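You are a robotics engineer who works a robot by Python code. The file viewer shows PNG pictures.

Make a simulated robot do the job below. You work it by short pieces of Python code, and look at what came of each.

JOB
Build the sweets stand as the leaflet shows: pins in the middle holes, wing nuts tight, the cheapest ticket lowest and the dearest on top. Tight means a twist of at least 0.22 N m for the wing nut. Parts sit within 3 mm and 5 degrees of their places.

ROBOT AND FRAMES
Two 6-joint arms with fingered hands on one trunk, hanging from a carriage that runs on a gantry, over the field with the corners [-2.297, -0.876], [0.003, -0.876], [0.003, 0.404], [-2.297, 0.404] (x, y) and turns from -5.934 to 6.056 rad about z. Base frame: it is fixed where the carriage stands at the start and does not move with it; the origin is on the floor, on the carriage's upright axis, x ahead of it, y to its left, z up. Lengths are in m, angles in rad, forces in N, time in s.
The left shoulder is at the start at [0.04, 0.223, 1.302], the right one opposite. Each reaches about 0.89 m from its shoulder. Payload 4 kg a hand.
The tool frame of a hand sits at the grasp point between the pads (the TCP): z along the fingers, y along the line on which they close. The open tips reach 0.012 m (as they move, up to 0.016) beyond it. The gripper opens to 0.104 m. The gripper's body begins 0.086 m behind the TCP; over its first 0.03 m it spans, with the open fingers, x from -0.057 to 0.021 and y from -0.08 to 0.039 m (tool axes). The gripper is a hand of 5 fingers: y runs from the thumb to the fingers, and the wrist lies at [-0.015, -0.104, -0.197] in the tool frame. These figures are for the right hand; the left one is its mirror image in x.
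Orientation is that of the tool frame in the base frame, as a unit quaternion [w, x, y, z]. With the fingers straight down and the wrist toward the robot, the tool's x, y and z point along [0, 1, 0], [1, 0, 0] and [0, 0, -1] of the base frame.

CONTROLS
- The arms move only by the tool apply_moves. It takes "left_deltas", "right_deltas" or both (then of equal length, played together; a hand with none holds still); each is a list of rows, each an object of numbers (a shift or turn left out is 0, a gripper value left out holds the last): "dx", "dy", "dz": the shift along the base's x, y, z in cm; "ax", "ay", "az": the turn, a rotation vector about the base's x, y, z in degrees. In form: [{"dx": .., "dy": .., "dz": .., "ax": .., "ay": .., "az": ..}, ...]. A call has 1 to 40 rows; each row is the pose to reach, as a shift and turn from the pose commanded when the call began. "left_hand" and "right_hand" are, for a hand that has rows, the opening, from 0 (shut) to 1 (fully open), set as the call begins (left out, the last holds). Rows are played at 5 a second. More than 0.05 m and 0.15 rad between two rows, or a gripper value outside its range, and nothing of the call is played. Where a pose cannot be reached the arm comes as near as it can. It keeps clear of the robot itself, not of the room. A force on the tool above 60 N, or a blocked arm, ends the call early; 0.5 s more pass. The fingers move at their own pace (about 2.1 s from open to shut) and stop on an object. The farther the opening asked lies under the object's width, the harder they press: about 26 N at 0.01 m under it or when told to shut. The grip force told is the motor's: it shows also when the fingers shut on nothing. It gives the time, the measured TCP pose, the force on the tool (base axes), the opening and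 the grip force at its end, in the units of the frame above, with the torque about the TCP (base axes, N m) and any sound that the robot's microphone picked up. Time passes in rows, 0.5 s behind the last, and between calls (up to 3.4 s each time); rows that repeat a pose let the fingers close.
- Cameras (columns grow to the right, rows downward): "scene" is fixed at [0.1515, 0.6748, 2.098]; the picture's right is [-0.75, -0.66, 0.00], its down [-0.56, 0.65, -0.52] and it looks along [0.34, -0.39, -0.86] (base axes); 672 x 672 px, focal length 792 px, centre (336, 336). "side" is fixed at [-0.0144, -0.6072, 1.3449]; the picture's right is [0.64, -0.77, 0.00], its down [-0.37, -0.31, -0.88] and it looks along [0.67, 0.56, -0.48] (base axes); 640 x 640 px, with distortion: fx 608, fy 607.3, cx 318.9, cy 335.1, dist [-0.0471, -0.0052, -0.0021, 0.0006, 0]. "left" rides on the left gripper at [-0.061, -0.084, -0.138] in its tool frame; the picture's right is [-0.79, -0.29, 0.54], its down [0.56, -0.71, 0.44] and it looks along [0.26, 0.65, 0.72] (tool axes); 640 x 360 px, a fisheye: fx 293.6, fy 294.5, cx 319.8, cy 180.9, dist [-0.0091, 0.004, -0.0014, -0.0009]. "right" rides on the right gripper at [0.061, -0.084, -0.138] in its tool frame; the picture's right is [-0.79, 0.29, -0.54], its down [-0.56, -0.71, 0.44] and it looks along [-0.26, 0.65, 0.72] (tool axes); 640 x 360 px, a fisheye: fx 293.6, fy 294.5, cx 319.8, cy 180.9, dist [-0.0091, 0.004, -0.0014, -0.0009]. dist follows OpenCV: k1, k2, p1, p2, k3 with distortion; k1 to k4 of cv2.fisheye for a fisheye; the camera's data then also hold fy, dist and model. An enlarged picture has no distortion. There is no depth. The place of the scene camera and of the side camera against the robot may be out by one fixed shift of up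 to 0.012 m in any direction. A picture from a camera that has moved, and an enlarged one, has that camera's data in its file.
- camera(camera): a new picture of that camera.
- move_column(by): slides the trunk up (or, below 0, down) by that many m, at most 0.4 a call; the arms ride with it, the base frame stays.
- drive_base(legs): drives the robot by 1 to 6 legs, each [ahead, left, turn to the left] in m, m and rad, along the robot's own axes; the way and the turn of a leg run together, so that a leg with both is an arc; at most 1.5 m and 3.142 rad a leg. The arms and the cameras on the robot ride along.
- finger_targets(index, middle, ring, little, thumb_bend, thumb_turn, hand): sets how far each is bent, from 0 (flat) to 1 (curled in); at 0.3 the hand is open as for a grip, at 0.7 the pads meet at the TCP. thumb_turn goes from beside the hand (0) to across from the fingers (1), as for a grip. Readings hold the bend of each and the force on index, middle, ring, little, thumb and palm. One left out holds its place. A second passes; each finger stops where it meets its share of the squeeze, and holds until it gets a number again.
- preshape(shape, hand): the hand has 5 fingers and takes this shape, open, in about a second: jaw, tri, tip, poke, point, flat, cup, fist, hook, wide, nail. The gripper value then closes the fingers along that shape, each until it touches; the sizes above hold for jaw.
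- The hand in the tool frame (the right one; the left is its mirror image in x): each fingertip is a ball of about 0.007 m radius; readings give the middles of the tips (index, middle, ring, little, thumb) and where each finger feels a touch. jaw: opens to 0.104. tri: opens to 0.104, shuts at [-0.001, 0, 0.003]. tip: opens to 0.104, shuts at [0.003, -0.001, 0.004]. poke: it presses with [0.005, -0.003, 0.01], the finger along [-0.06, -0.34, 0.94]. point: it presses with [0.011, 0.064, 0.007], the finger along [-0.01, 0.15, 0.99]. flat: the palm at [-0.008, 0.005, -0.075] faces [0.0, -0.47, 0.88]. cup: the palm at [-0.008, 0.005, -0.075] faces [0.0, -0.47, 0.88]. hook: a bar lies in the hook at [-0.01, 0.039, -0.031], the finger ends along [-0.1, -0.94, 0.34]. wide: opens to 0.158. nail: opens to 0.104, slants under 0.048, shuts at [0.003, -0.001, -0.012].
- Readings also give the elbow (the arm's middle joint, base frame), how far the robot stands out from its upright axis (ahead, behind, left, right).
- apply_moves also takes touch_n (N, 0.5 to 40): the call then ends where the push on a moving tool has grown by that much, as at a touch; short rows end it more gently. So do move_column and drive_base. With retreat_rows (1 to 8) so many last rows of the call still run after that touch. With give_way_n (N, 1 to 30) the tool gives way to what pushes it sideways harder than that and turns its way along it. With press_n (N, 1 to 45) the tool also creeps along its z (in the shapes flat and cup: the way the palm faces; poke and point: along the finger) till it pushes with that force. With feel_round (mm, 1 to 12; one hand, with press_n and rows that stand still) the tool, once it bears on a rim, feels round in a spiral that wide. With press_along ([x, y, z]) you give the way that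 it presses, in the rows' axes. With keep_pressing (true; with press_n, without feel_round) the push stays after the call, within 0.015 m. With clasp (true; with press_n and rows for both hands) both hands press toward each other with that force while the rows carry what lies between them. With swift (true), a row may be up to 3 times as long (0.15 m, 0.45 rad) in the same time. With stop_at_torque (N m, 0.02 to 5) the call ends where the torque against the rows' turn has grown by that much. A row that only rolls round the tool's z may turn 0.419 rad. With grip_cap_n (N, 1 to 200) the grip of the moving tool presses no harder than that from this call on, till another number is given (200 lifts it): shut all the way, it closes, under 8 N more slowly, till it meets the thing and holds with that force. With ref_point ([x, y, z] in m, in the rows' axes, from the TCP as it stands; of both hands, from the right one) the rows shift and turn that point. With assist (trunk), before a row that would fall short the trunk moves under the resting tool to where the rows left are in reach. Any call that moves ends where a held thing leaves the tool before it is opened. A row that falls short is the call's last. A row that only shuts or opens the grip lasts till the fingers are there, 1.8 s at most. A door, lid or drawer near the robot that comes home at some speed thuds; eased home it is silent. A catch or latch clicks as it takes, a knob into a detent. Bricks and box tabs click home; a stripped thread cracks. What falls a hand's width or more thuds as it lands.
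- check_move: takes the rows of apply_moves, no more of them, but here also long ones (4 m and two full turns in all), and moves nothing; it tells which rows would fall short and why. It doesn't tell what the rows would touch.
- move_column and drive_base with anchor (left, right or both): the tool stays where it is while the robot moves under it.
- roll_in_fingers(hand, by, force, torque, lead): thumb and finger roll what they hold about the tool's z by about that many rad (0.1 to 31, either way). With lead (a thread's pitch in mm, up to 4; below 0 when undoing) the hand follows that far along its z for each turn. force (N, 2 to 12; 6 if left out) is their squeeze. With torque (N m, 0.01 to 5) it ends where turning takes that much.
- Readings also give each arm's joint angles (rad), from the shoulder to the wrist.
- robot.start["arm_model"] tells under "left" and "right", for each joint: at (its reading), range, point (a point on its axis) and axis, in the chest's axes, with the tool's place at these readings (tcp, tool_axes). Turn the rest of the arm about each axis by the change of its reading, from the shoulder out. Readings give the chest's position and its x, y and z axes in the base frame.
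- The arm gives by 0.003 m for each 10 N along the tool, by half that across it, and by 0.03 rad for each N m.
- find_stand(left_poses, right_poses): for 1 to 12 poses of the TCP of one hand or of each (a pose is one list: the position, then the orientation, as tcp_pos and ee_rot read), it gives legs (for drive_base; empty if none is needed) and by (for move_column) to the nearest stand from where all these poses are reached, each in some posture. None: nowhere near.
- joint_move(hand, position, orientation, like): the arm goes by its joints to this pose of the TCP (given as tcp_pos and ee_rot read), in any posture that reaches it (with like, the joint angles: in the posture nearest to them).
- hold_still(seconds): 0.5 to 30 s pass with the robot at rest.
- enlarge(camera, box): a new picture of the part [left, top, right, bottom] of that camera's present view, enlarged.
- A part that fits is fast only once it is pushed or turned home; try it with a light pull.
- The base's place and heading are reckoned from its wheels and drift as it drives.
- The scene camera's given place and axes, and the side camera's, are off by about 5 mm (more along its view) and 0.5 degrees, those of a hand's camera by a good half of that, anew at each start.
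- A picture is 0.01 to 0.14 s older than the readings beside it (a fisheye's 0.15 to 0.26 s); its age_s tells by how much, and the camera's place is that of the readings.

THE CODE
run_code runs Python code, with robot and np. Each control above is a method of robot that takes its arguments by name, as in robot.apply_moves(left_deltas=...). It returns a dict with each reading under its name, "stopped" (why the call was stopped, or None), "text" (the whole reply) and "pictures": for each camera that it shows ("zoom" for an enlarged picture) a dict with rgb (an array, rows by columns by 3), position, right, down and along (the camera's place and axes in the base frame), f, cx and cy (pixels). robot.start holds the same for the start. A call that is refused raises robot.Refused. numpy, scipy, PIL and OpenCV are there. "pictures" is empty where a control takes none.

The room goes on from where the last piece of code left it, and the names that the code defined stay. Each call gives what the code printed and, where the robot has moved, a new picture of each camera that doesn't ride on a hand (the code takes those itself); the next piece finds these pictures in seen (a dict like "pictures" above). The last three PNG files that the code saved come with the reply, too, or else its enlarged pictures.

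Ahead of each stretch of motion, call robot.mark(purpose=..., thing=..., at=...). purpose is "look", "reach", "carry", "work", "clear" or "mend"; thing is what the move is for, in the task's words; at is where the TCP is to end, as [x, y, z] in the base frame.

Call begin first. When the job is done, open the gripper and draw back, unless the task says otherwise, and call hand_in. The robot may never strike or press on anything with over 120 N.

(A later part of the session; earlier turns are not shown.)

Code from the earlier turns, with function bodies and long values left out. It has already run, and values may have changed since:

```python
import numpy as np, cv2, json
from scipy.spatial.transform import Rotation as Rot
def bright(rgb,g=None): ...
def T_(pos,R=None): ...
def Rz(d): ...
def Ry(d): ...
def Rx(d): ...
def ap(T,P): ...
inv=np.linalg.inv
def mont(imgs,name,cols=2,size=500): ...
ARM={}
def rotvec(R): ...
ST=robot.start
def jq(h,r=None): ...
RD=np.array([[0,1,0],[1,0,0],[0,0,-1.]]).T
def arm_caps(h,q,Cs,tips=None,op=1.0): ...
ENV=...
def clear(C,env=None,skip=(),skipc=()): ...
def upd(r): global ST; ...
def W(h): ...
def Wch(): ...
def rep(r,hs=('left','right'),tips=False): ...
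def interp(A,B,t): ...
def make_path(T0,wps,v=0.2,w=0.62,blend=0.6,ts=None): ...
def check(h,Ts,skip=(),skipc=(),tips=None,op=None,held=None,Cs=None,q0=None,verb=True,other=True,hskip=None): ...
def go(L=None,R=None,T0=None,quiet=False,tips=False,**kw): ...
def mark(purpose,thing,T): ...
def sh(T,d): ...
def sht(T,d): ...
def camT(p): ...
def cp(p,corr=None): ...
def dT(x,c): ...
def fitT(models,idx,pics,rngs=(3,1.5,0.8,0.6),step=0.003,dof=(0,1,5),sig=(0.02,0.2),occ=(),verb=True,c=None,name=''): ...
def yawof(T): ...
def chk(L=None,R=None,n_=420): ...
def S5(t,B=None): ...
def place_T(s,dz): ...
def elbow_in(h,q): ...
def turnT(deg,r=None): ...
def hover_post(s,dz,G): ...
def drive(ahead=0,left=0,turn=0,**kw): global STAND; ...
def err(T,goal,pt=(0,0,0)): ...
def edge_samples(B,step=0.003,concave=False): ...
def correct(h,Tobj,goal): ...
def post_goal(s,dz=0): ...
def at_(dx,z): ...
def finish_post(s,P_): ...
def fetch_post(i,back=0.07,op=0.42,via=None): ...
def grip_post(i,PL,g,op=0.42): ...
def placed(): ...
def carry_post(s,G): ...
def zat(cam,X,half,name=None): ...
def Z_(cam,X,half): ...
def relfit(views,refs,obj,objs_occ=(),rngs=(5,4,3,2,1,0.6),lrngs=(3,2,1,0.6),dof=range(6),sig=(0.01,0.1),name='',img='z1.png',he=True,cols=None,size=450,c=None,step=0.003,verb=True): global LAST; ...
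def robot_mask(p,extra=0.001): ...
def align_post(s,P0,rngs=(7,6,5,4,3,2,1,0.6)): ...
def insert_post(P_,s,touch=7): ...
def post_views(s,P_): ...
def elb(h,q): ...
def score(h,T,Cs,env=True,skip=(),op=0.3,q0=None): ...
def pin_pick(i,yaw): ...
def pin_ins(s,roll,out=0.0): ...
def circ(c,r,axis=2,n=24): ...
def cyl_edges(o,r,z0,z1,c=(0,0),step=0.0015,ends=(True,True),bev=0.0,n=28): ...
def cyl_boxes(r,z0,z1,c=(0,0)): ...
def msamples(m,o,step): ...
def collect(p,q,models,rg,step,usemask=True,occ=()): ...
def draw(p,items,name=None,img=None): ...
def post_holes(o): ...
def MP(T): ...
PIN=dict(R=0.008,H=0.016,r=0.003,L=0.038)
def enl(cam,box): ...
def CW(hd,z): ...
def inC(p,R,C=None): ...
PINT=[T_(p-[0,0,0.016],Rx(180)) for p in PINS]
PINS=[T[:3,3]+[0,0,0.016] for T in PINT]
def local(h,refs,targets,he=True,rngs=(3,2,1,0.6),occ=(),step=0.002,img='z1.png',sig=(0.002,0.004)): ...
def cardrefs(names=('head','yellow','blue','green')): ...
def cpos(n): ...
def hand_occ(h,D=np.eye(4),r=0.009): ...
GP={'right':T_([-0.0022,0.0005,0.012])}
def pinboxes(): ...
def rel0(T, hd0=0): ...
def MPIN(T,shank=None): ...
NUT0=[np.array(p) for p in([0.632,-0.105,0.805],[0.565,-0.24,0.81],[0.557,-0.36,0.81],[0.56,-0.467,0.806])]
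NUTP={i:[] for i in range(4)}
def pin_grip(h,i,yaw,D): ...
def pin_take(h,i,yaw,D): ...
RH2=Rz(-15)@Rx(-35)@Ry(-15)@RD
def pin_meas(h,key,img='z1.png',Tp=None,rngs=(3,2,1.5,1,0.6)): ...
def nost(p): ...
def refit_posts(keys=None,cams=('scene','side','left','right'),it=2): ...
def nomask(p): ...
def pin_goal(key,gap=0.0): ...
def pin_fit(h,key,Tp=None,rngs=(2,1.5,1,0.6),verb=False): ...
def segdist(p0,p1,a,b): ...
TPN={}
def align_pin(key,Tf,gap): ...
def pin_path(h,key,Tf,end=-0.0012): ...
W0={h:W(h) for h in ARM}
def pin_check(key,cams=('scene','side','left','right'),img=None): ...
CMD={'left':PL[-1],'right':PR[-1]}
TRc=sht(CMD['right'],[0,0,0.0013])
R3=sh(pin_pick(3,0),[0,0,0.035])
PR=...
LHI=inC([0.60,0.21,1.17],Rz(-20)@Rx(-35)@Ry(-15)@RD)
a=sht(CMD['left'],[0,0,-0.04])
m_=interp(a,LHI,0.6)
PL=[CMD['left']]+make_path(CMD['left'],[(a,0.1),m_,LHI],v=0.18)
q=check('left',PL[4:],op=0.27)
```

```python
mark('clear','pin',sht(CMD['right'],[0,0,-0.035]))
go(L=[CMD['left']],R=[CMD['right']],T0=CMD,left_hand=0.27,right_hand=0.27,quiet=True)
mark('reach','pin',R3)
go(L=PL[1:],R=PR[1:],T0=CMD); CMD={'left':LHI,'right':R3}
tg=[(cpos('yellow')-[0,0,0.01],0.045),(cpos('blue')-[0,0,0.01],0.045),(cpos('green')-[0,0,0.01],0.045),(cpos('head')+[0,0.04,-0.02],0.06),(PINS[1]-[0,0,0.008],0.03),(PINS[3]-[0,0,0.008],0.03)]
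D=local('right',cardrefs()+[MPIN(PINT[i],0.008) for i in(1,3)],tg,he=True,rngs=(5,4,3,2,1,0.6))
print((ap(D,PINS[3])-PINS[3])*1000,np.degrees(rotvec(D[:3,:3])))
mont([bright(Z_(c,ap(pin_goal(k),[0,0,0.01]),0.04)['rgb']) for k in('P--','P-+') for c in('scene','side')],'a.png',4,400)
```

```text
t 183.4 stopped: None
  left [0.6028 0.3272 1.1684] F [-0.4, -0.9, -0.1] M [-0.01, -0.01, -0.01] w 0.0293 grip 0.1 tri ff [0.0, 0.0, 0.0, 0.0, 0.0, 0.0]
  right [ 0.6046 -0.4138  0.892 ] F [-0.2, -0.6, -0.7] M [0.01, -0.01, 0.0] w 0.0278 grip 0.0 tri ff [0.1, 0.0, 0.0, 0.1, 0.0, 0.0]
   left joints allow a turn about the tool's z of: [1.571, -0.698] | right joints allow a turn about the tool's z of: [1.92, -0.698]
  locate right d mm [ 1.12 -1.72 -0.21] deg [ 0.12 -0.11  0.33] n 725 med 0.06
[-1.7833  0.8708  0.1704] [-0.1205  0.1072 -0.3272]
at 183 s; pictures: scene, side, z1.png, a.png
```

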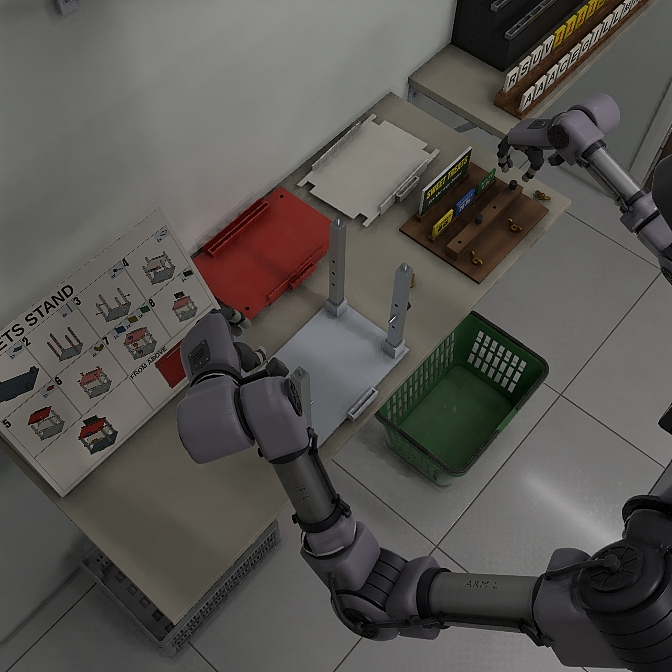

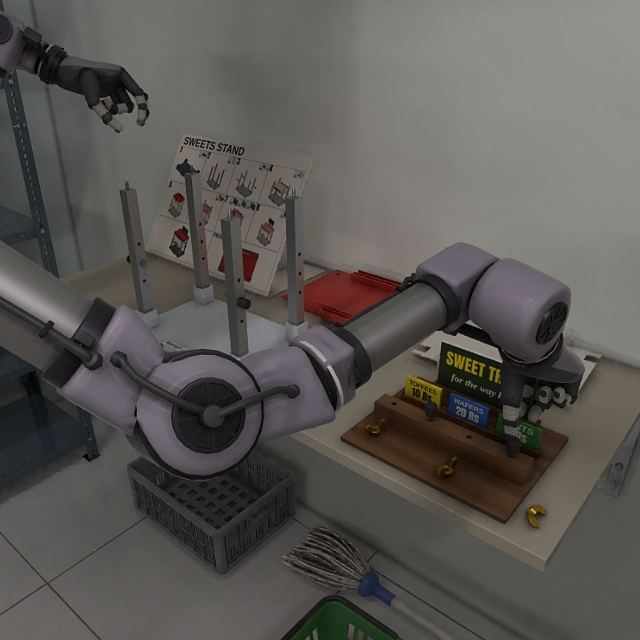

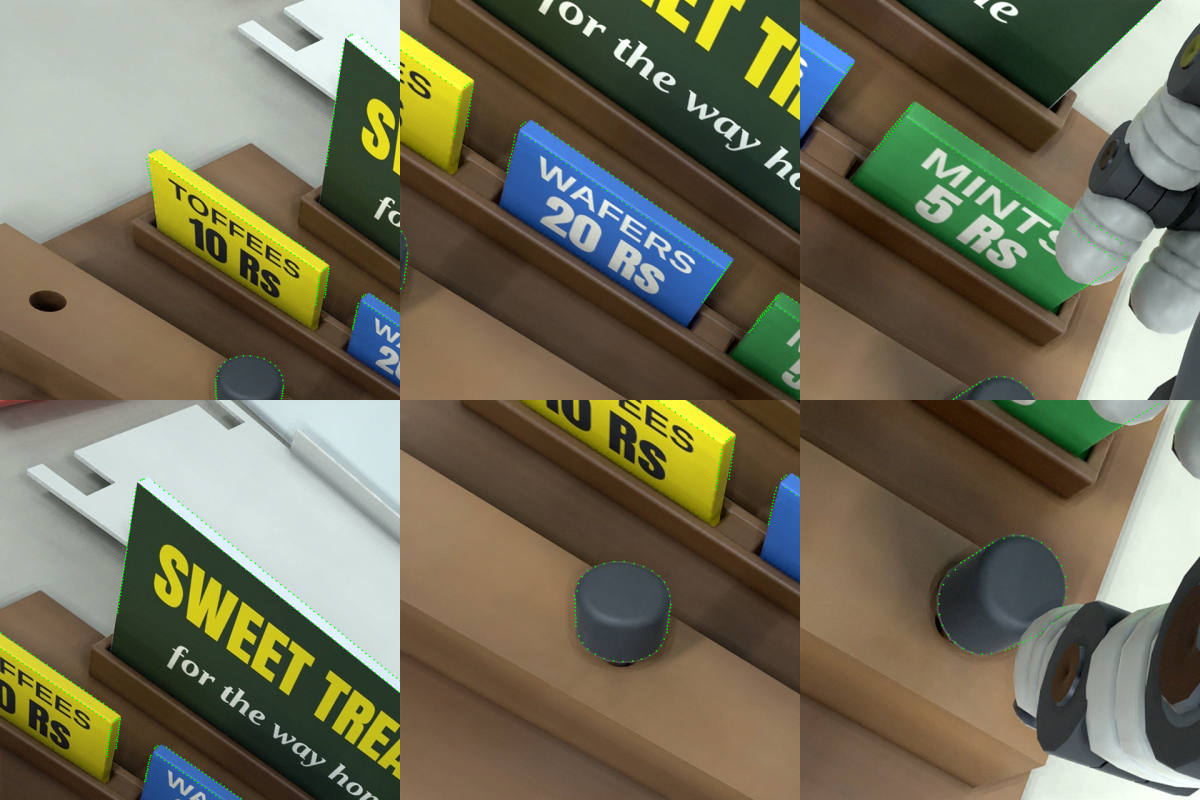

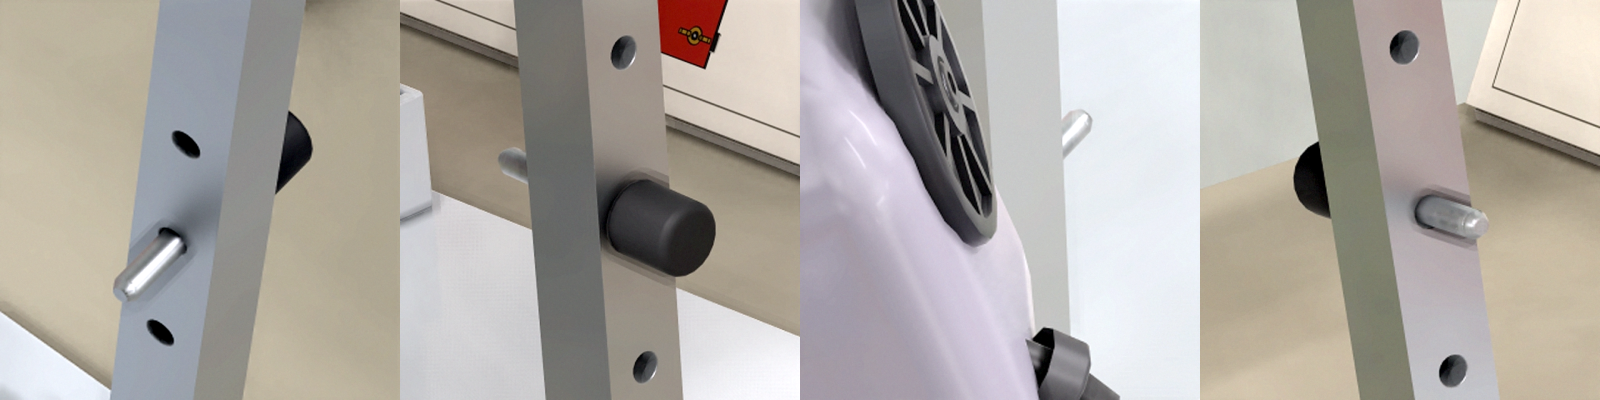

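```python
G3=pin_take('right',3,0,D)
```

```text
None
t 187.1 stopped: None
  right [ 0.6048 -0.4111  0.8569] F [-1.4, -0.5, -0.2] M [-0.01, -0.02, 0.0] w 0.0092 grip 9.2 tri ff [4.0, 5.4, 0.0, 0.0, 9.6, 0.1]
   tips [[0.0061, 0.0095, 0.0039], [-0.0095, 0.0124, 0.0037], [-0.027, -0.0057, -0.0642], [-0.0417, -0.009, -0.068], [0.0003, -0.0115, 0.0016]] bend [0.68, 0.67, 1.0, 1.0, 0.66, 1.0]
   right_touch: [[0.0031, 0.0062, 0.0029], [-0.0082, 0.0069, 0.0027], -, -, [-0.001, -0.0063, 0.0025]] | right joints allow a turn about the tool's z of: [1.745, -0.524]
at 187 s; pictures: scene, side, a.png
```

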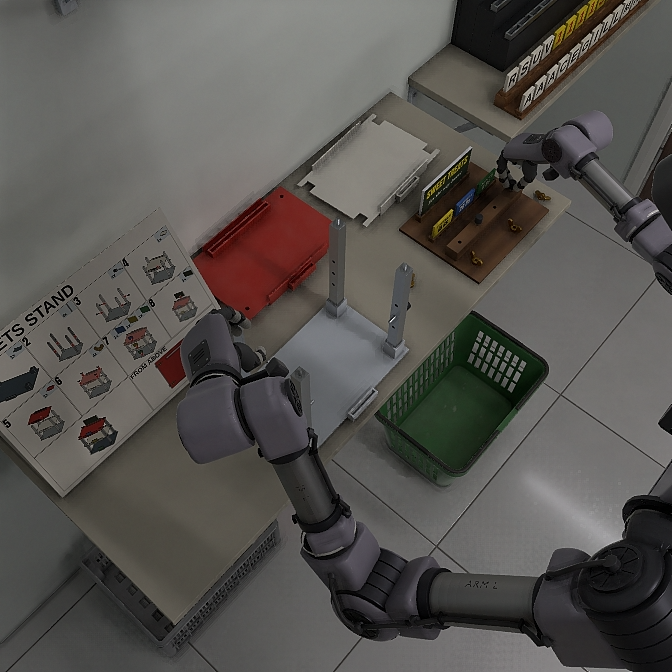

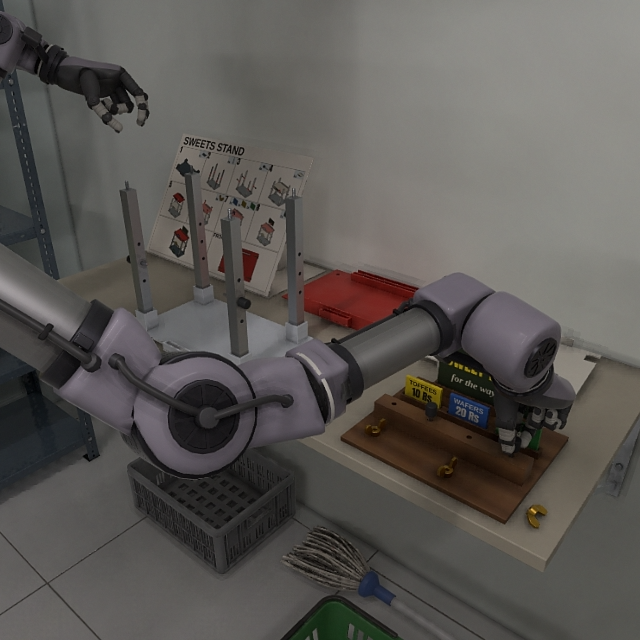

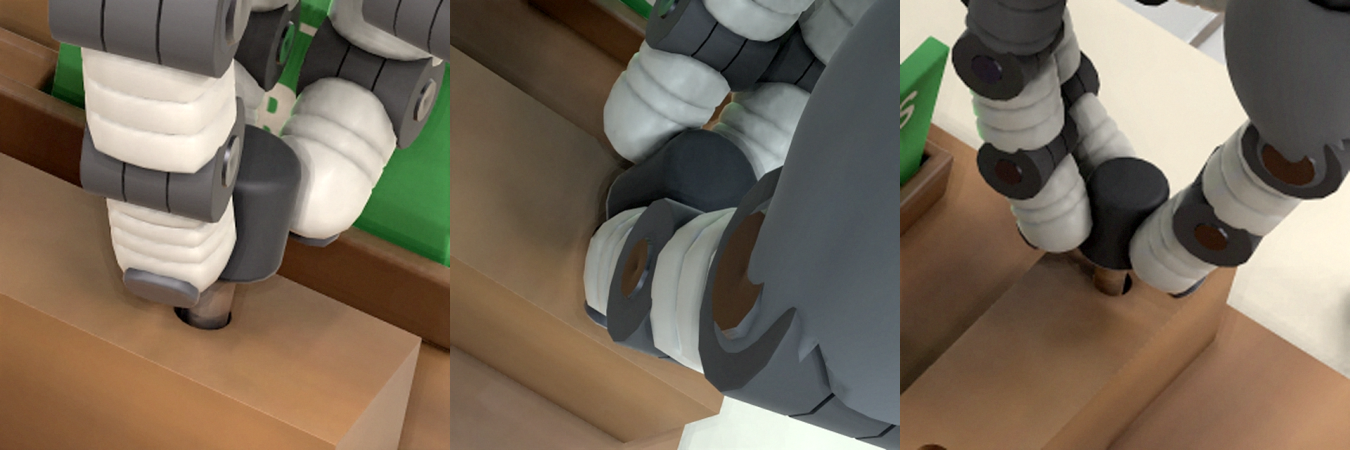

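```python
del ENV['pin3']; DZ=0.07
GP['right']=T_([-0.0025,0.001,0.0128])
RPRE=sh(rel0(pin_ins((1,-1),-30,0.075)),[0,0,DZ])
a=sh(G3,[0,0,0.04]); b=T_([0.61,-0.33,0.98],interp(G3,RPRE,0.3)[:3,:3])
P=make_path(G3,[(a,0.06),b,RPRE],v=0.22)
q=check('right',P[3:],held=(pinboxes(),GP['right']))
print([clear(arm_caps('right',q,turnT(hd)@Wch(),tips=ST['right_fingertips']))[0]  for hd in(0,-14,-30,-40,-50)])
hd0=yawof(Wch()); HD=-49; A=turnT(HD-hd0)@W('left'); Bp=sh(pin_pick(1,-76),[0,0,0.035])
P2=make_path(A,[sh(Bp,[0,0,0.05]),(sh(Bp,[0,0,0.006]),0.12),(Bp,0.03)],v=0.22)+[Bp]
q2=check('left',P2+[pin_pick(1,-76)],Cs=turnT(HD-hd0)@Wch(),op=0.27,skip=('pin1',),other=False)
if q is not None and q2 is not None and chk(R=P):
    mark('carry','pin',RPRE); r=go(R=P,T0={'right':G3})
    mark('reach','pin',Bp); drive(turn=HD-hd0)
    A=W('left'); P2=make_path(A,[sh(Bp,[0,0,0.05]),(sh(Bp,[0,0,0.006]),0.12),(Bp,0.03)],v=0.22)+[Bp]
    if check('left',P2,op=0.27) is not None and chk(P2): go(L=P2); CMD['left']=Bp
```

```text
right 17 rows; margin 0.53 maxdq 0.09 clear (0.0427, 'rack', 't0', 0) self (0.336, 'upper', 'upper', 0) held (0.0091, 'rack', 0) q [ 0.75  0.24  1.    1.34 -1.23  0.76]
[0.0749, 0.087, 0.1491, 0.1877, 0.2604]
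  left 14 rows; margin 0.33 maxdq 0.16 clear (0.0118, 'blue', 't3', 13) self (9,) held (9,) q [ 0.8  -0.06  0.82  0.25 -1.04 -0.5 ]
  check_move: every row is in reach
t 191.7 stopped: None
  right [ 0.7016 -0.0574  1.0059] F [0.0, -0.5, 0.2] M [0.0, 0.0, 0.0] w 0.0092 grip 10.6 tri ff [3.6, 6.1, 0.0, 0.1, 8.3, 0.1]
   right_touch: [[0.0027, 0.0074, 0.0024], [-0.0082, 0.0092, 0.0043], -, -, [-0.0018, -0.0062, 0.0033]] | right joints allow a turn about the tool's z of: [0.698, -0.698]
t 194.5 stopped: None
  left [ 0.556  -0.1925  1.1675] F [-0.2, -0.3, 0.1] M [-0.02, 0.01, 0.01] w 0.0293 grip 0.0 tri ff [0.0, 0.0, 0.0, 0.0, 0.0, 0.0]
  right [ 0.3318 -0.5211  1.0052] F [-1.4, -0.3, -0.6] M [0.01, 0.04, -0.03] w 0.0093 grip 11.7 tri ff [4.3, 7.3, 0.0, 0.1, 9.6, 0.1]
   right_touch: [[0.0037, 0.0065, 0.003], [-0.0079, 0.0077, 0.0026], -, -, [-0.0022, -0.0054, 0.0032]]
  odo [0.0005, 0.1125, -0.848] chest [-0.0009, 0.1139, 1.3013] yaw -48.43
  left 13 rows; margin 0.33 maxdq 0.17 clear (0.0234, 'pin1', 't1', 11) self (0.3092, 'wh', 't4', 11) held (9,) q [ 0.81 -0.07  0.93  0.23 -1.15 -0.47]
  check_move: every row is in reach
t 197.2 stopped: None
  left [ 0.6094 -0.2955  0.8909] F [0.6, 1.0, -0.5] M [-0.04, 0.01, 0.0] w 0.0293 grip 0.1 tri ff [0.0, 0.1, 0.0, 0.0, 0.1, 0.0]
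   right_touch: [[0.0025, 0.0057, 0.0026], [-0.0084, 0.0076, 0.0031], -, -, [-0.0016, -0.0059, 0.0021]] | left joints allow a turn about the tool's z of: [0.524, -1.396]
at 197 s; pictures: scene, side
```

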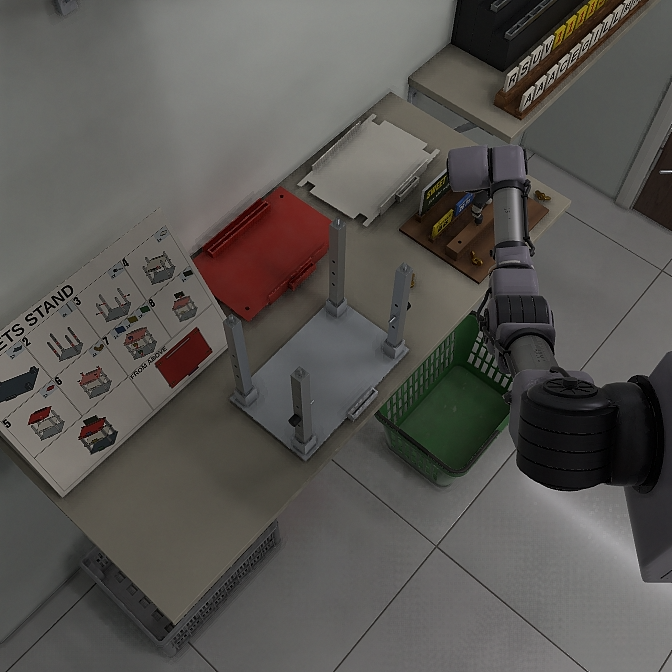

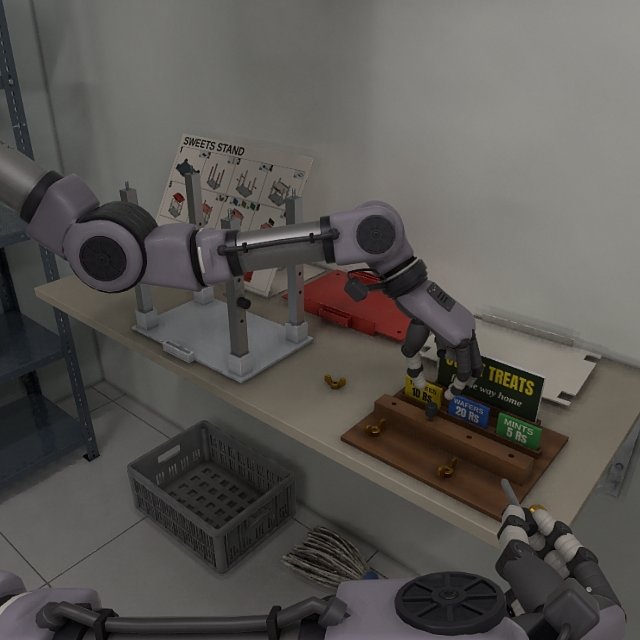

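```python
tg=[(cpos('green')-[0,0,0.01],0.045),(PINS[1]-[0,0,0.008],0.03)]
D=local('left',cardrefs(('green',))+[MPIN(PINT[1],0.008)],tg,he=False,rngs=(5,4,3,2,1,0.6),sig=(0.002,0.002))
print((ap(D,PINS[1])-PINS[1])*1000,np.degrees(rotvec(D[:3,:3])))
```

```text
locate left d mm [ 1.25 -0.09  0.05] deg [-0.02 -0.01  0.  ] n 40 med 0.09
[-1.2706  0.1333 -0.0752] [ 0.0151  0.0061 -0.0031]
at 197 s; pictures: z1.png
```

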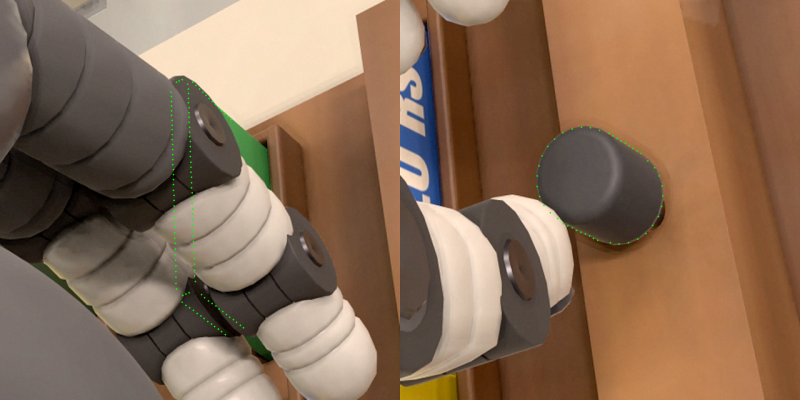

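```python
for i in (1,2,3):
    z=Z_('left',NUT0[i],0.032)
    if z is not None: z['Tw']=inv(D)@camT(cp(z)); NUTP[i].append(z)
G1=pin_take('left',1,-76,D)
```

```text
None
t 201.1 stopped: None
  left [ 0.6023 -0.293   0.8569] F [-0.2, -0.5, -0.2] M [0.01, 0.01, 0.04] w 0.0097 grip 14.9 tri ff [7.9, 10.0, 0.0, 0.0, 14.1, 0.1]
   tips [[-0.0056, 0.0109, 0.0028], [0.0097, 0.012, 0.0033], [0.0271, -0.0056, -0.0645], [0.0422, -0.0088, -0.0686], [0.0003, -0.0094, 0.0029]] bend [0.69, 0.67, 1.0, 1.0, 0.66, 1.0]
   left_touch: [[-0.0035, 0.0078, 0.0029], [0.0086, 0.0081, 0.0029], -, -, [0.0003, -0.0048, 0.0015]] | right_touch: [[0.0027, 0.0055, 0.0028], [-0.0075, 0.0083, 0.0039], -, -, [-0.0013, -0.0061, 0.0032]] | left joints allow a turn about the tool's z of: [0.349, -1.396]
at 201 s; pictures: scene, side, a.png
```

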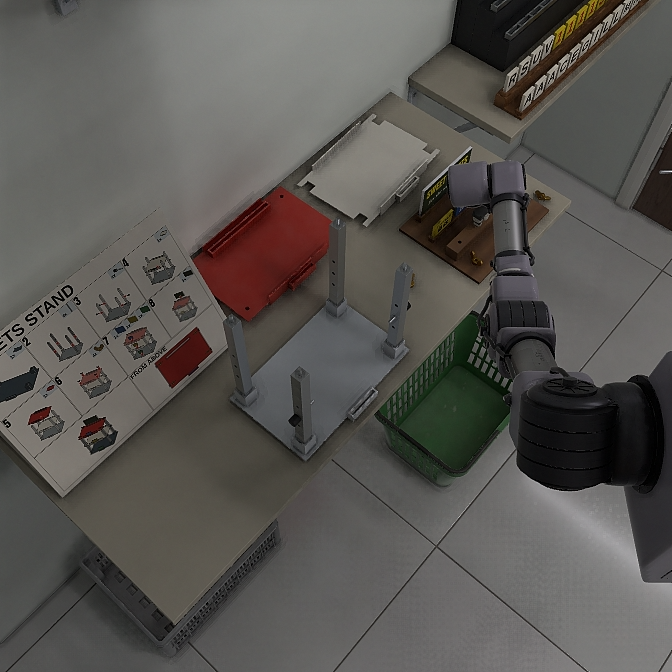

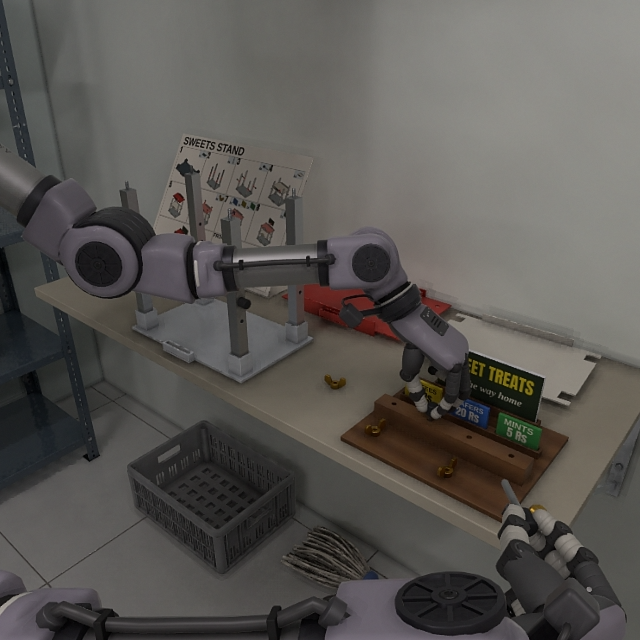

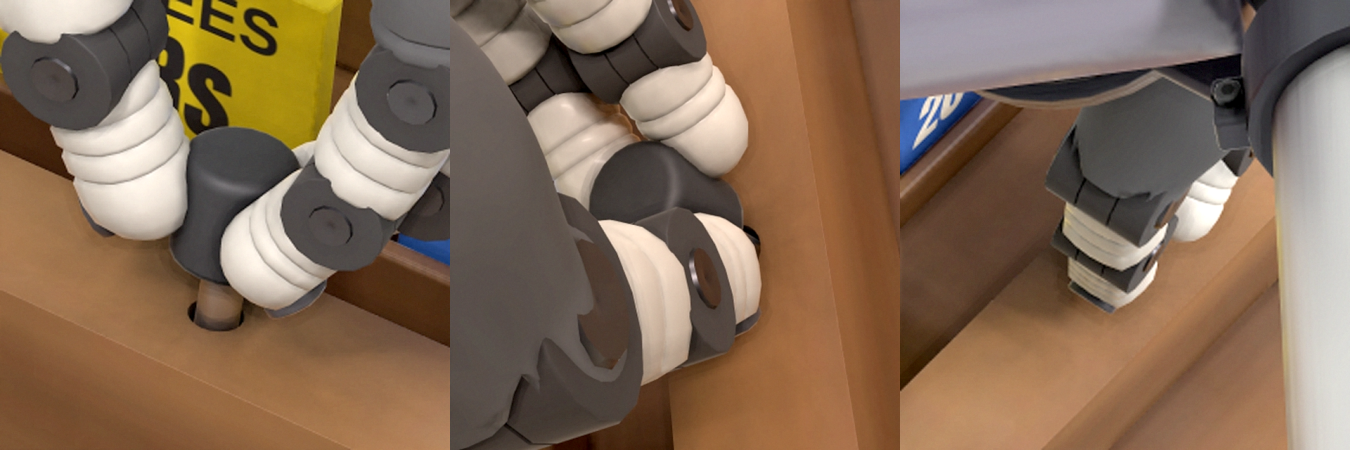

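```python
del ENV['pin1']; GP['left']=T_([0.002,0.0015,0.0128]); hd1=yawof(Wch())
LH2=inC([0.62,0.21,1.18],RH2); a=sh(G1,[0,0,0.04])
P=make_path(G1,[(a,0.06),LH2],v=0.22)
q=check('left',P[3:],held=(pinboxes(),GP['left']))
print([clear(arm_caps('left',q,turnT(hd-hd1)@Wch(),tips=ST['left_fingertips']))[0] for hd in range(-45,1,5)])
LPRE=sht(pin_ins((1,1),-30,0.05),[-0.002,-0.0015,0]); RP2=sht(pin_ins((1,-1),-30,0.05),[0.0025,-0.001,0])
def lpath(A):
    B=sh(LPRE,[0,0,DZ]); mid=interp(A,B,0.45); mid[1,3]=B[1,3]+0.015; return make_path(A,[mid,B])
q2=check('left',lpath(turnT(-hd1)@LH2),Cs=turnT(-hd1)@Wch(),q0=q,held=(pinboxes(),GP['left']),other=False)
Cl=sh(turnT(-hd1)@Wch(),[0,0,-DZ]); check('left',[LPRE,pin_ins((1,1),-30,0)],Cs=Cl,q0=q2,skip=('P++',),other=False)
if q is not None and q2 is not None and chk(P):
    mark('carry','pin',LPRE); go(L=P,T0={'left':G1},quiet=True)
    drive(turn=-hd1)
    PL=lpath(W('left')); PR=make_path(W('right'),[(sh(RP2,[0,0,DZ]),0.03)])
    if check('left',PL,held=(pinboxes(),GP['left'])) is not None and check('right',PR,held=(pinboxes(),GP['right'])) is not None and chk(PL,PR):
        go(L=PL,R=PR,quiet=True)
        Cl=sh(Wch(),[0,0,-DZ]); cl=[clear(arm_caps(h,jq(h),Cl,ST[h+'_fingertips'])) for h in ARM]; print(cl)
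        if min(c[0] for c in cl)>0.012: rep(upd(robot.move_column(by=-DZ))); print(Wch()[:3,3])
```

```text
left 11 rows; margin 0.33 maxdq 0.15 clear (0.0416, 'rack', 't4', 0) self (0.3065, 'wh', 't4', 0) held (0.0075, 'rack', 0) q [ 0.72  0.28  1.87  0.85 -1.6   0.46]
[0.0538, 0.077, 0.0762, 0.0645, 0.0559, 0.0647, 0.0858, 0.1085, 0.094, 0.1094]
  left 13 rows; margin 0.42 maxdq 0.11 clear (0.0522, 'P++', 't1', 12) self (9,) held (0.0182, 'P++', 12) q [ 0.77  0.35  0.93  1.45 -1.26  0.71]
  left 2 rows; margin 0.58 maxdq 0.12 clear (0.0664, 'base', 'f3', 1) self (9,) held (9,) q [ 0.71  0.27  1.06  1.36 -1.21  0.79]
  check_move: every row is in reach
t 207.0 stopped: None
  left [0.6189 0.3294 1.1804] F [0.0, 0.4, 0.3] M [0.02, 0.01, 0.02] w 0.0098 grip 14.4 tri ff [5.7, 8.9, 0.0, 0.0, 10.9, 0.0]
  right [ 0.7013 -0.0551  1.0068] F [-0.7, 0.2, 0.7] M [0.01, -0.01, 0.02] w 0.0092 grip 12.5 tri ff [4.4, 7.7, 0.0, 0.0, 10.0, 0.0]
   left_touch: [[-0.002, 0.0067, 0.0027], [0.0078, 0.0083, 0.004], -, -, [0.0017, -0.0044, 0.0027]] | right_touch: [[0.0033, 0.0065, 0.0026], [-0.008, 0.0081, 0.0025], -, -, [-0.001, -0.0054, 0.0031]]
  odo [0.0037, 0.1128, 0.008] chest [-0.0009, 0.1137, 1.3013] yaw 0.50
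  left 13 rows; margin 0.41 maxdq 0.11 clear (0.0522, 'P++', 't1', 12) self (0.336, 'upper', 'upper', 0) held (0.0182, 'P++', 12) q [ 0.77  0.34  0.92  1.44 -1.26  0.7 ]
  right 7 rows; margin 0.60 maxdq 0.02 clear (0.0504, 'P+-', 't4', 6) self (0.336, 'upper', 'upper', 0) held (0.0165, 'P+-', 6) q [ 0.72  0.2   1.07  1.3  -1.21  0.81]
  check_move: every row is in reach
[(0.0527, 'P++', 't1'), (0.05, 'P+-', 't0')]
t 211.5 stopped: None
  left [0.6939 0.3595 0.9415] F [-0.1, 0.1, 0.2] M [-0.02, 0.01, 0.01] w 0.0096 grip 13.6 tri ff [5.5, 10.0, 0.1, 0.0, 11.4, 0.0]
  right [ 0.6994 -0.0356  0.9401] F [0.2, -0.1, 0.5] M [-0.02, -0.01, 0.01] w 0.0095 grip 13.7 tri ff [4.6, 8.8, 0.0, 0.0, 11.2, 0.1]
   left_touch: [[-0.002, 0.0073, 0.0028], [0.0076, 0.0088, 0.0039], -, -, [0.0019, -0.0048, 0.0025]] | right_touch: [[0.0028, 0.0066, 0.0035], [-0.0078, 0.0081, 0.0027], -, -, [-0.0008, -0.0065, 0.0024]]
[0.003  0.1183 1.2329]
at 211 s; pictures: scene, side
```

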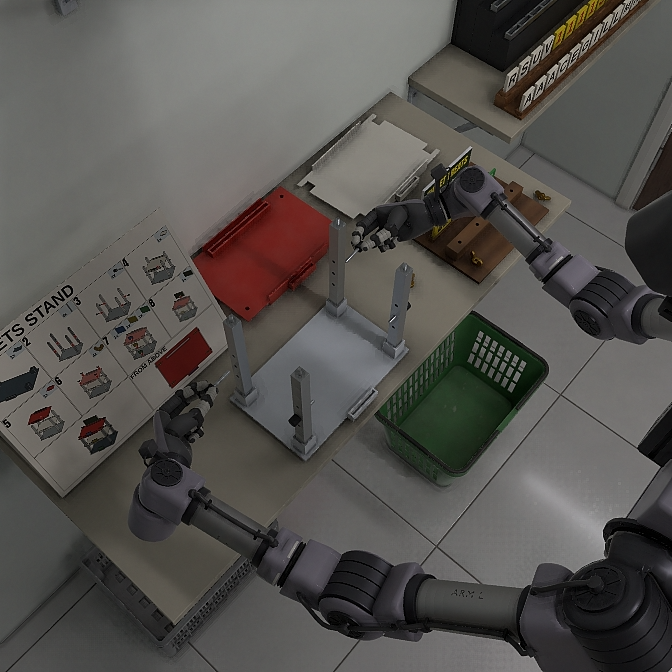

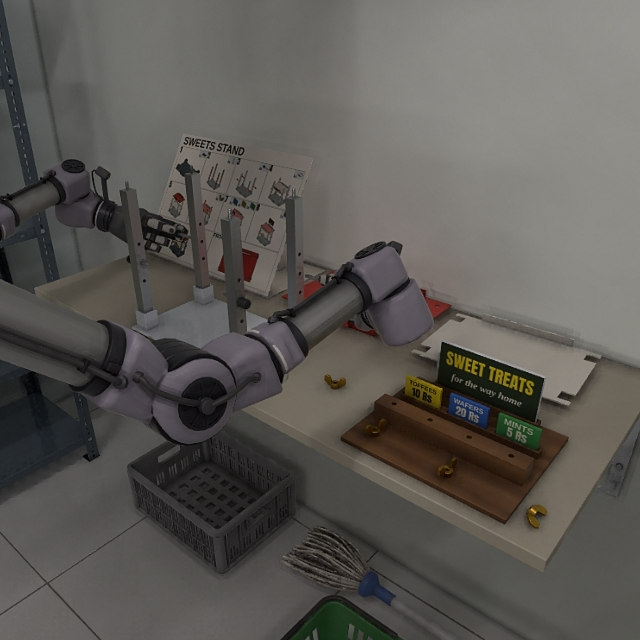

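```python
refit_posts(it=2)
TPN={};ims=[]
for h,k in(('right','P+-'),('left','P++')):
    T1,im=pin_fit(h,k,rngs=(4,3,2,1.5,1,0.6)); TPN[h],im=pin_fit(h,k,T1); ims+=im[:4]
mont(ims,'a.png',4,480)
```

```text
locate left d mm [-0.06  0.17 -0.04] deg [-0.01  0.    0.01] n 730 med 0.05
  locate right d mm [ 0.09  0.25 -0.1 ] deg [0.01 0.01 0.01] n 780 med 0.05
P+-  off at point (mm, goal axes) [-0.07 -0.91  0.05] rot deg [ 0.18 -0.12 -0.05]
P--  off at point (mm, goal axes) [-0.26 -1.04 -2.05] rot deg [ 0.16 -0.18  0.24]
P++  off at point (mm, goal axes) [-0.16 -0.43 -0.02] rot deg [ 0.18 -0.08  0.68]
P-+  off at point (mm, goal axes) [-0.57 -0.28  0.03] rot deg [ 0.19 -0.09 -0.08]
  fit pin right d mm [ 1.58 -2.58 -0.68] deg [3.56 0.06 7.5 ] n [30, 30, 51, 0] med 0.07 in 0.91
   tip off hole (world mm) [ -2.64 -14.38   1.34] axis [-7.51 -0.68  3.1 ]
  fit pin right d mm [-0.04 -0.03  0.06] deg [-0.2  -0.01 -0.33] n [29, 38, 53, 0] med 0.06 in 0.92
   tip off hole (world mm) [ -2.47 -14.38   1.27] axis [-7.18 -0.62  2.9 ]
  fit pin left d mm [ 0.51  0.43 -1.98] deg [-2.16 -0.   -1.1 ] n [24, 76, 65, 0] med 0.06 in 0.96
   tip off hole (world mm) [ 0.55 13.19  0.76] axis [-1.69  0.02  2.11]
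  fit pin left d mm [ 0.08 -0.18 -0.09] deg [-0.35  0.   -0.31] n [32, 70, 62, 0] med 0.06 in 0.99
   tip off hole (world mm) [ 0.42 13.02  0.9 ] axis [-2.    0.03  2.46]
at 211 s; pictures: a.png
```

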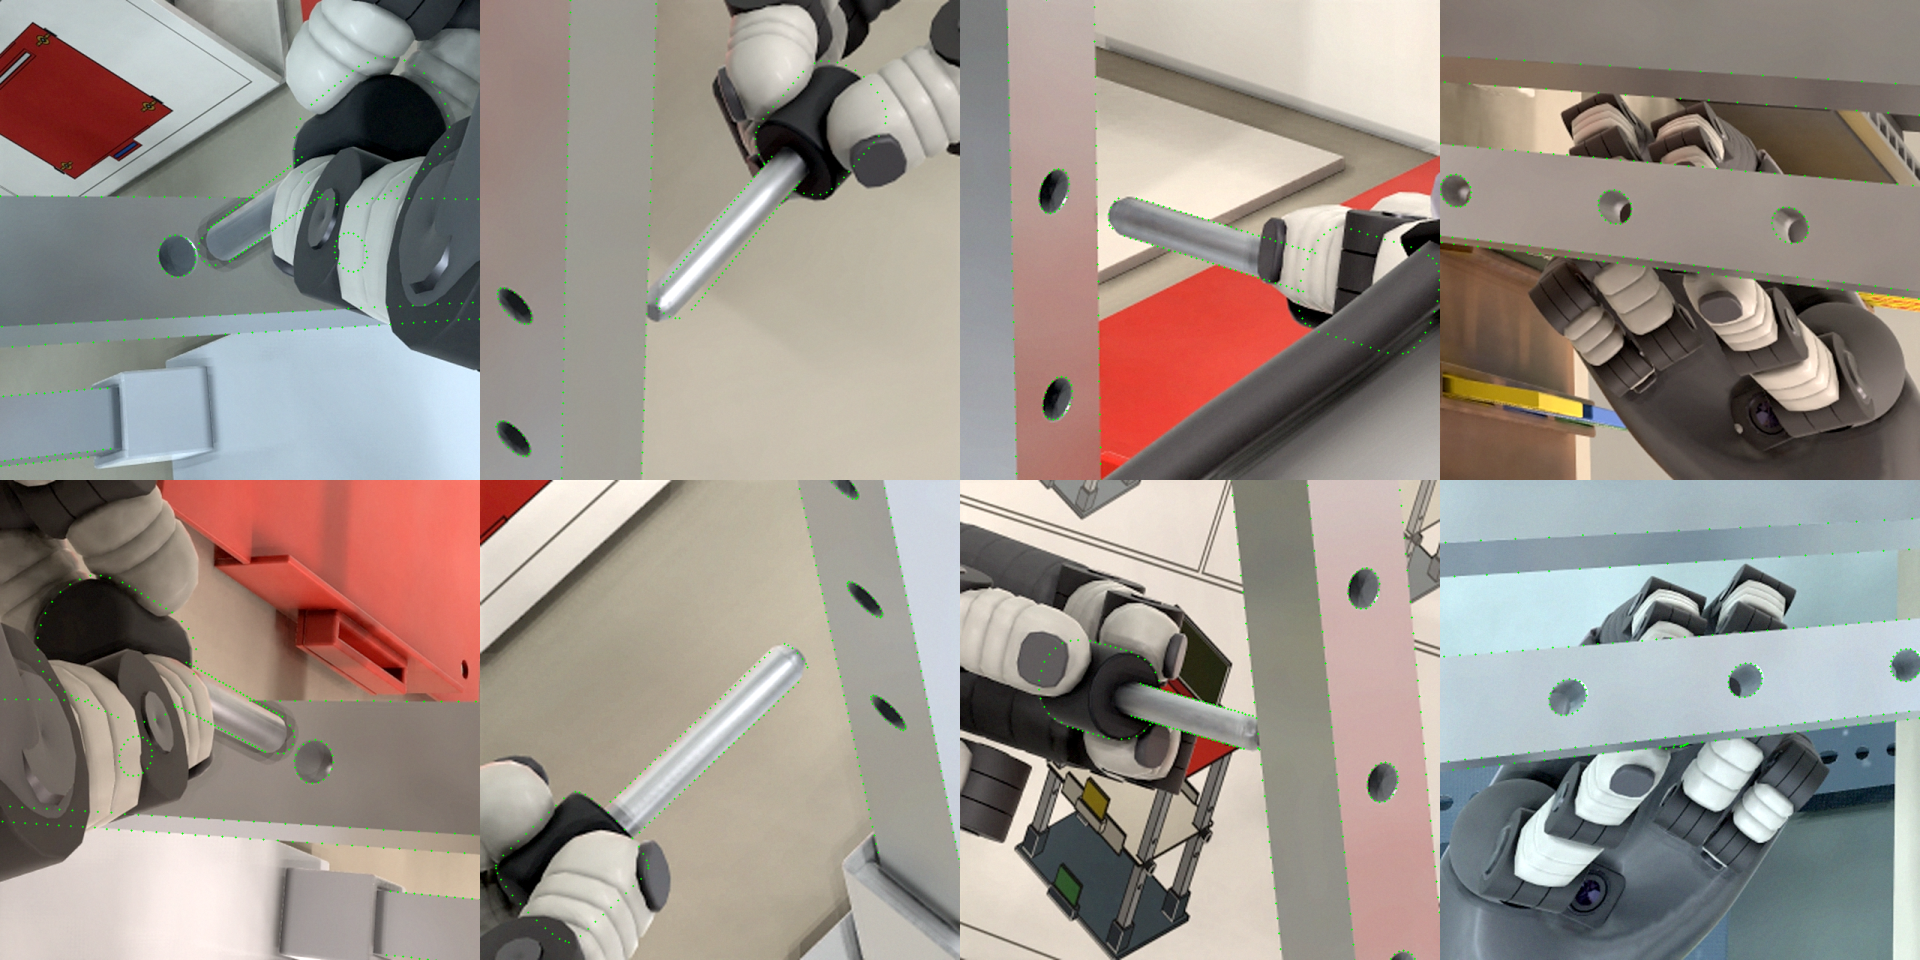

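```python
T=ENV['P--'][1].copy(); T[2,3]=0.9375; ENV['P--']=(ENV['P--'][0],T)
def rot_about(T,deg,pt): return dT(np.r_[0,0,0,np.radians(deg)],ap(T,pt))@T
Tr=rot_about(TPN['right'],[0,0,-4.5],[0,0,0.005]); Tl=TPN['left']
ims=[]
for h,k,T in(('right','P+-',Tr),('left','P++',Tl)):
    TPN[h],im=pin_fit(h,k,T,rngs=(0.7,0.5,0.4)); ims+=im[:3]
mont(ims,'a.png',3,640)
```

```text
fit pin right d mm [0.   0.85 0.06] deg [-1.7  -0.1   0.76] n [12, 58, 37, 0] med 0.06 in 0.98
   tip off hole (world mm) [ -0.43 -13.27   0.21] axis [-3.48 -0.16  1.21]
  fit pin left d mm [0.06 0.06 0.  ] deg [-0.02 -0.01 -0.25] n [19, 49, 54, 0] med 0.04 in 1.00
   tip off hole (world mm) [ 0.32 13.08  0.91] axis [-2.26  0.03  2.48]
at 211 s; pictures: a.png
```

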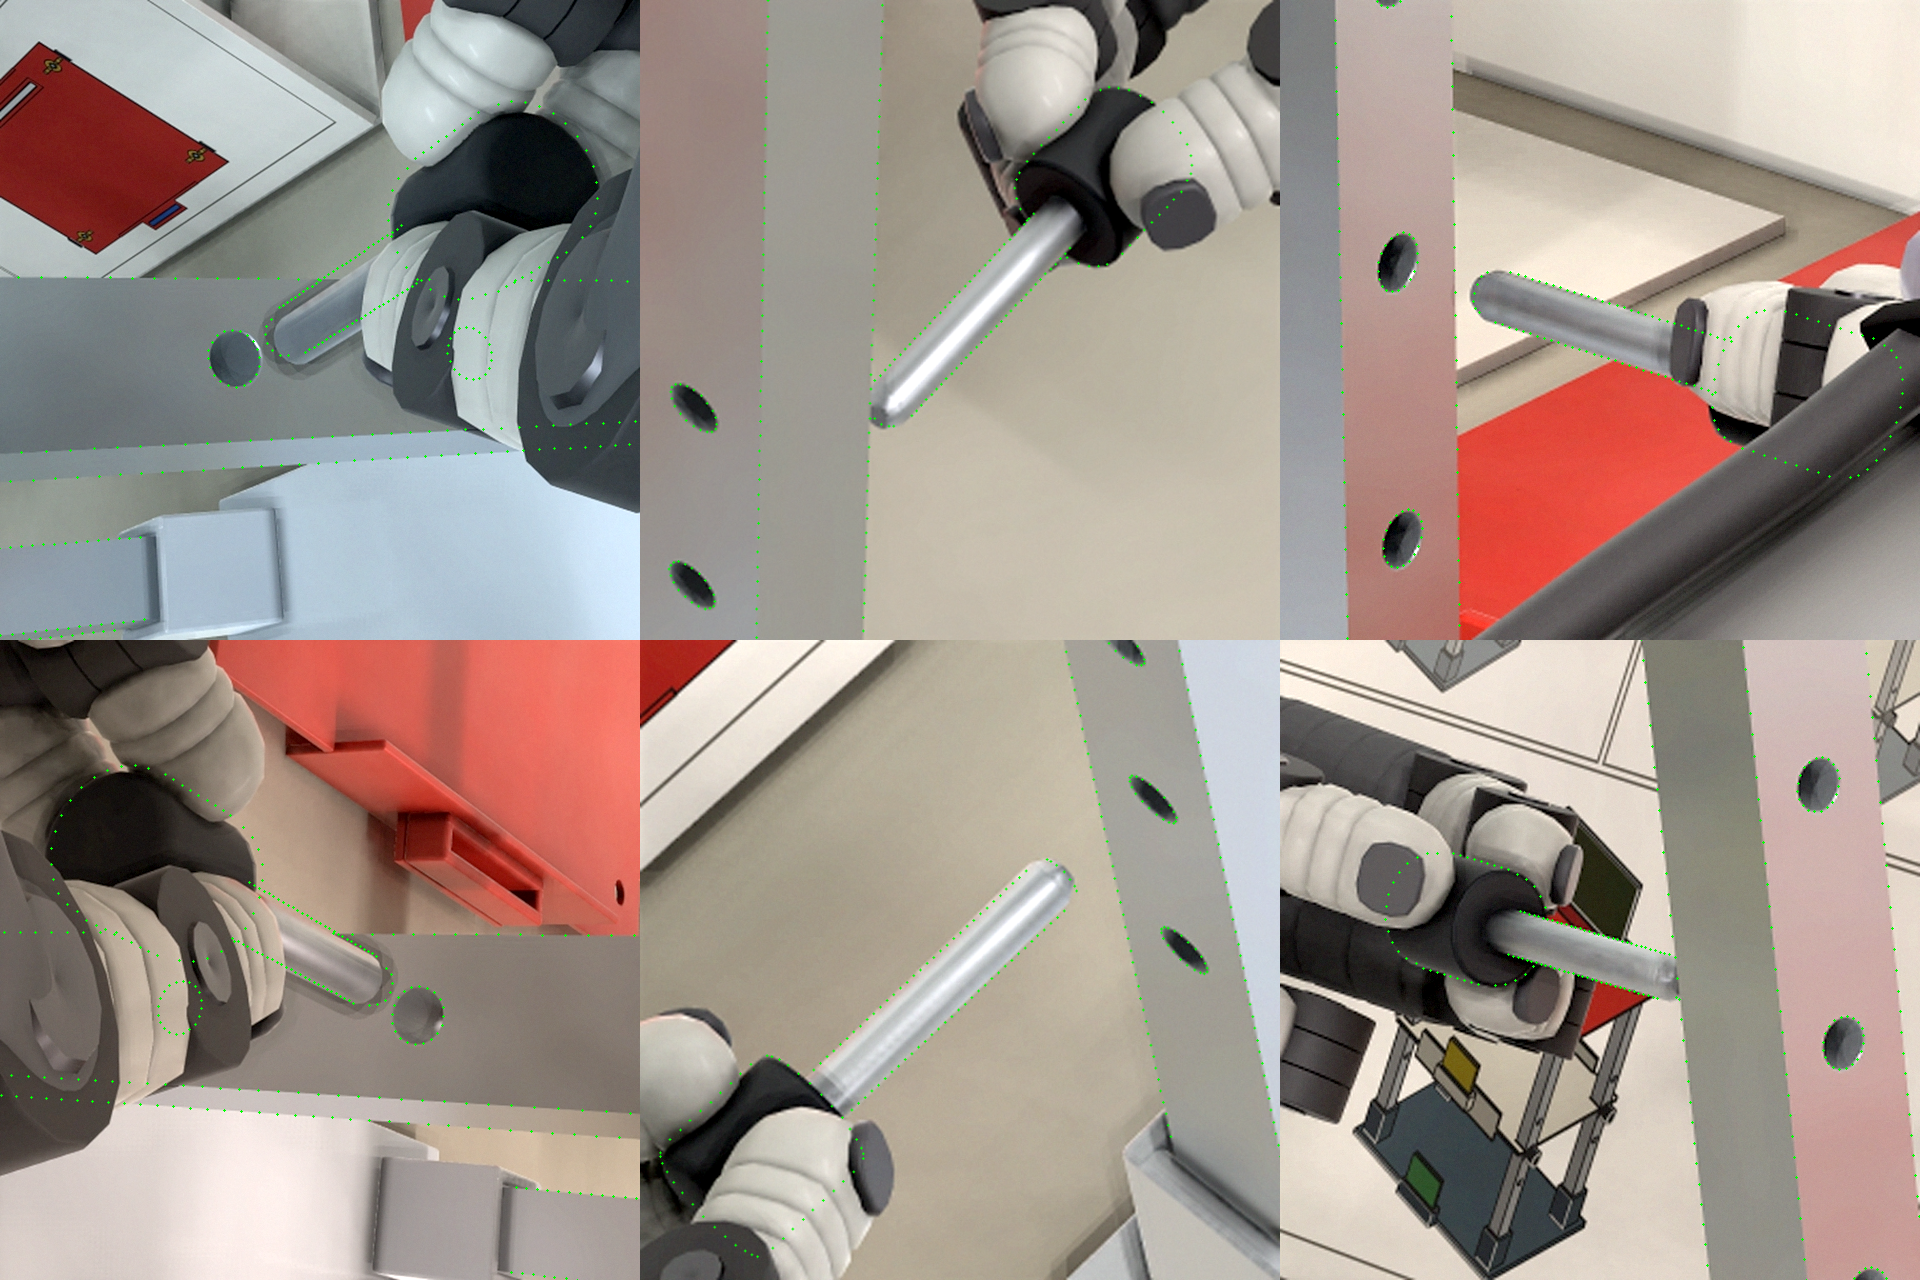

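```python
for h in TPN: TPN[h]=sh(TPN[h],[-0.00035,0,0])
def pin_path(h,key,Tf,end=-0.0016):
    T0=W(h); K=lambda gap:align_pin(key,Tf,gap)@inv(Tf)@T0
    A=K(0.0415); P=[interp(T0,A,s) for s in(0.3,0.7,1)]
    gaps=[0.0395,0.038,0.0365,0.035,0.0335,0.030,0.026,0.022,0.018,0.014,0.010,0.0065,0.004,0.002,0.0005,-0.0006,end]
    return P+[K(g) for g in gaps]
PR=pin_path('right','P+-',TPN['right']); PL=pin_path('left','P++',TPN['left'])
W0={h:W(h) for h in ARM}
mark('work','pin',PR[-1]); r=go(L=PL,R=PR,touch_n=5)
for h,k in(('right','P+-'),('left','P++')): err(W(h)@inv(W0[h])@TPN[h],align_pin(k,TPN[h],0))
mont([bright(Z_(c,ENV[k][1][:3,3],0.04)['rgb']) for k in('P+-','P++') for c in('scene','side','left','right')],'a.png',4,420)
```

```text
t 216.0 stopped: None
  left [0.6932 0.3066 0.9417] F [-0.2, -0.2, 0.0] M [-0.06, -0.03, -0.05] w 0.0086 grip 13.1 tri ff [5.2, 9.9, 0.1, 0.0, 11.6, 0.0]
  right [0.6956 0.0175 0.9414] F [-0.2, -0.3, 0.5] M [0.01, 0.01, 0.01] w 0.0095 grip 13.0 tri ff [4.3, 8.4, 0.0, 0.0, 10.4, 0.1]
   left_touch: [[-0.002, 0.0063, 0.0033], [0.0076, 0.009, 0.004], -, -, [0.0028, -0.006, 0.0022]] | right_touch: [[0.0027, 0.0068, 0.0033], [-0.0076, 0.0085, 0.0041], -, -, [-0.0016, -0.006, 0.003]] | left joints allow a turn about the tool's z of: [0.873, -0.873] | right joints allow a turn about the tool's z of: [1.047, -1.047]
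  off at point (mm, goal axes) [-0.23 -1.2   2.38] rot deg [0.03 0.33 0.05]
  off at point (mm, goal axes) [0.68 0.61 2.15] rot deg [ 0.44 -0.28 -0.25]
at 216 s; pictures: scene, side, a.png
```

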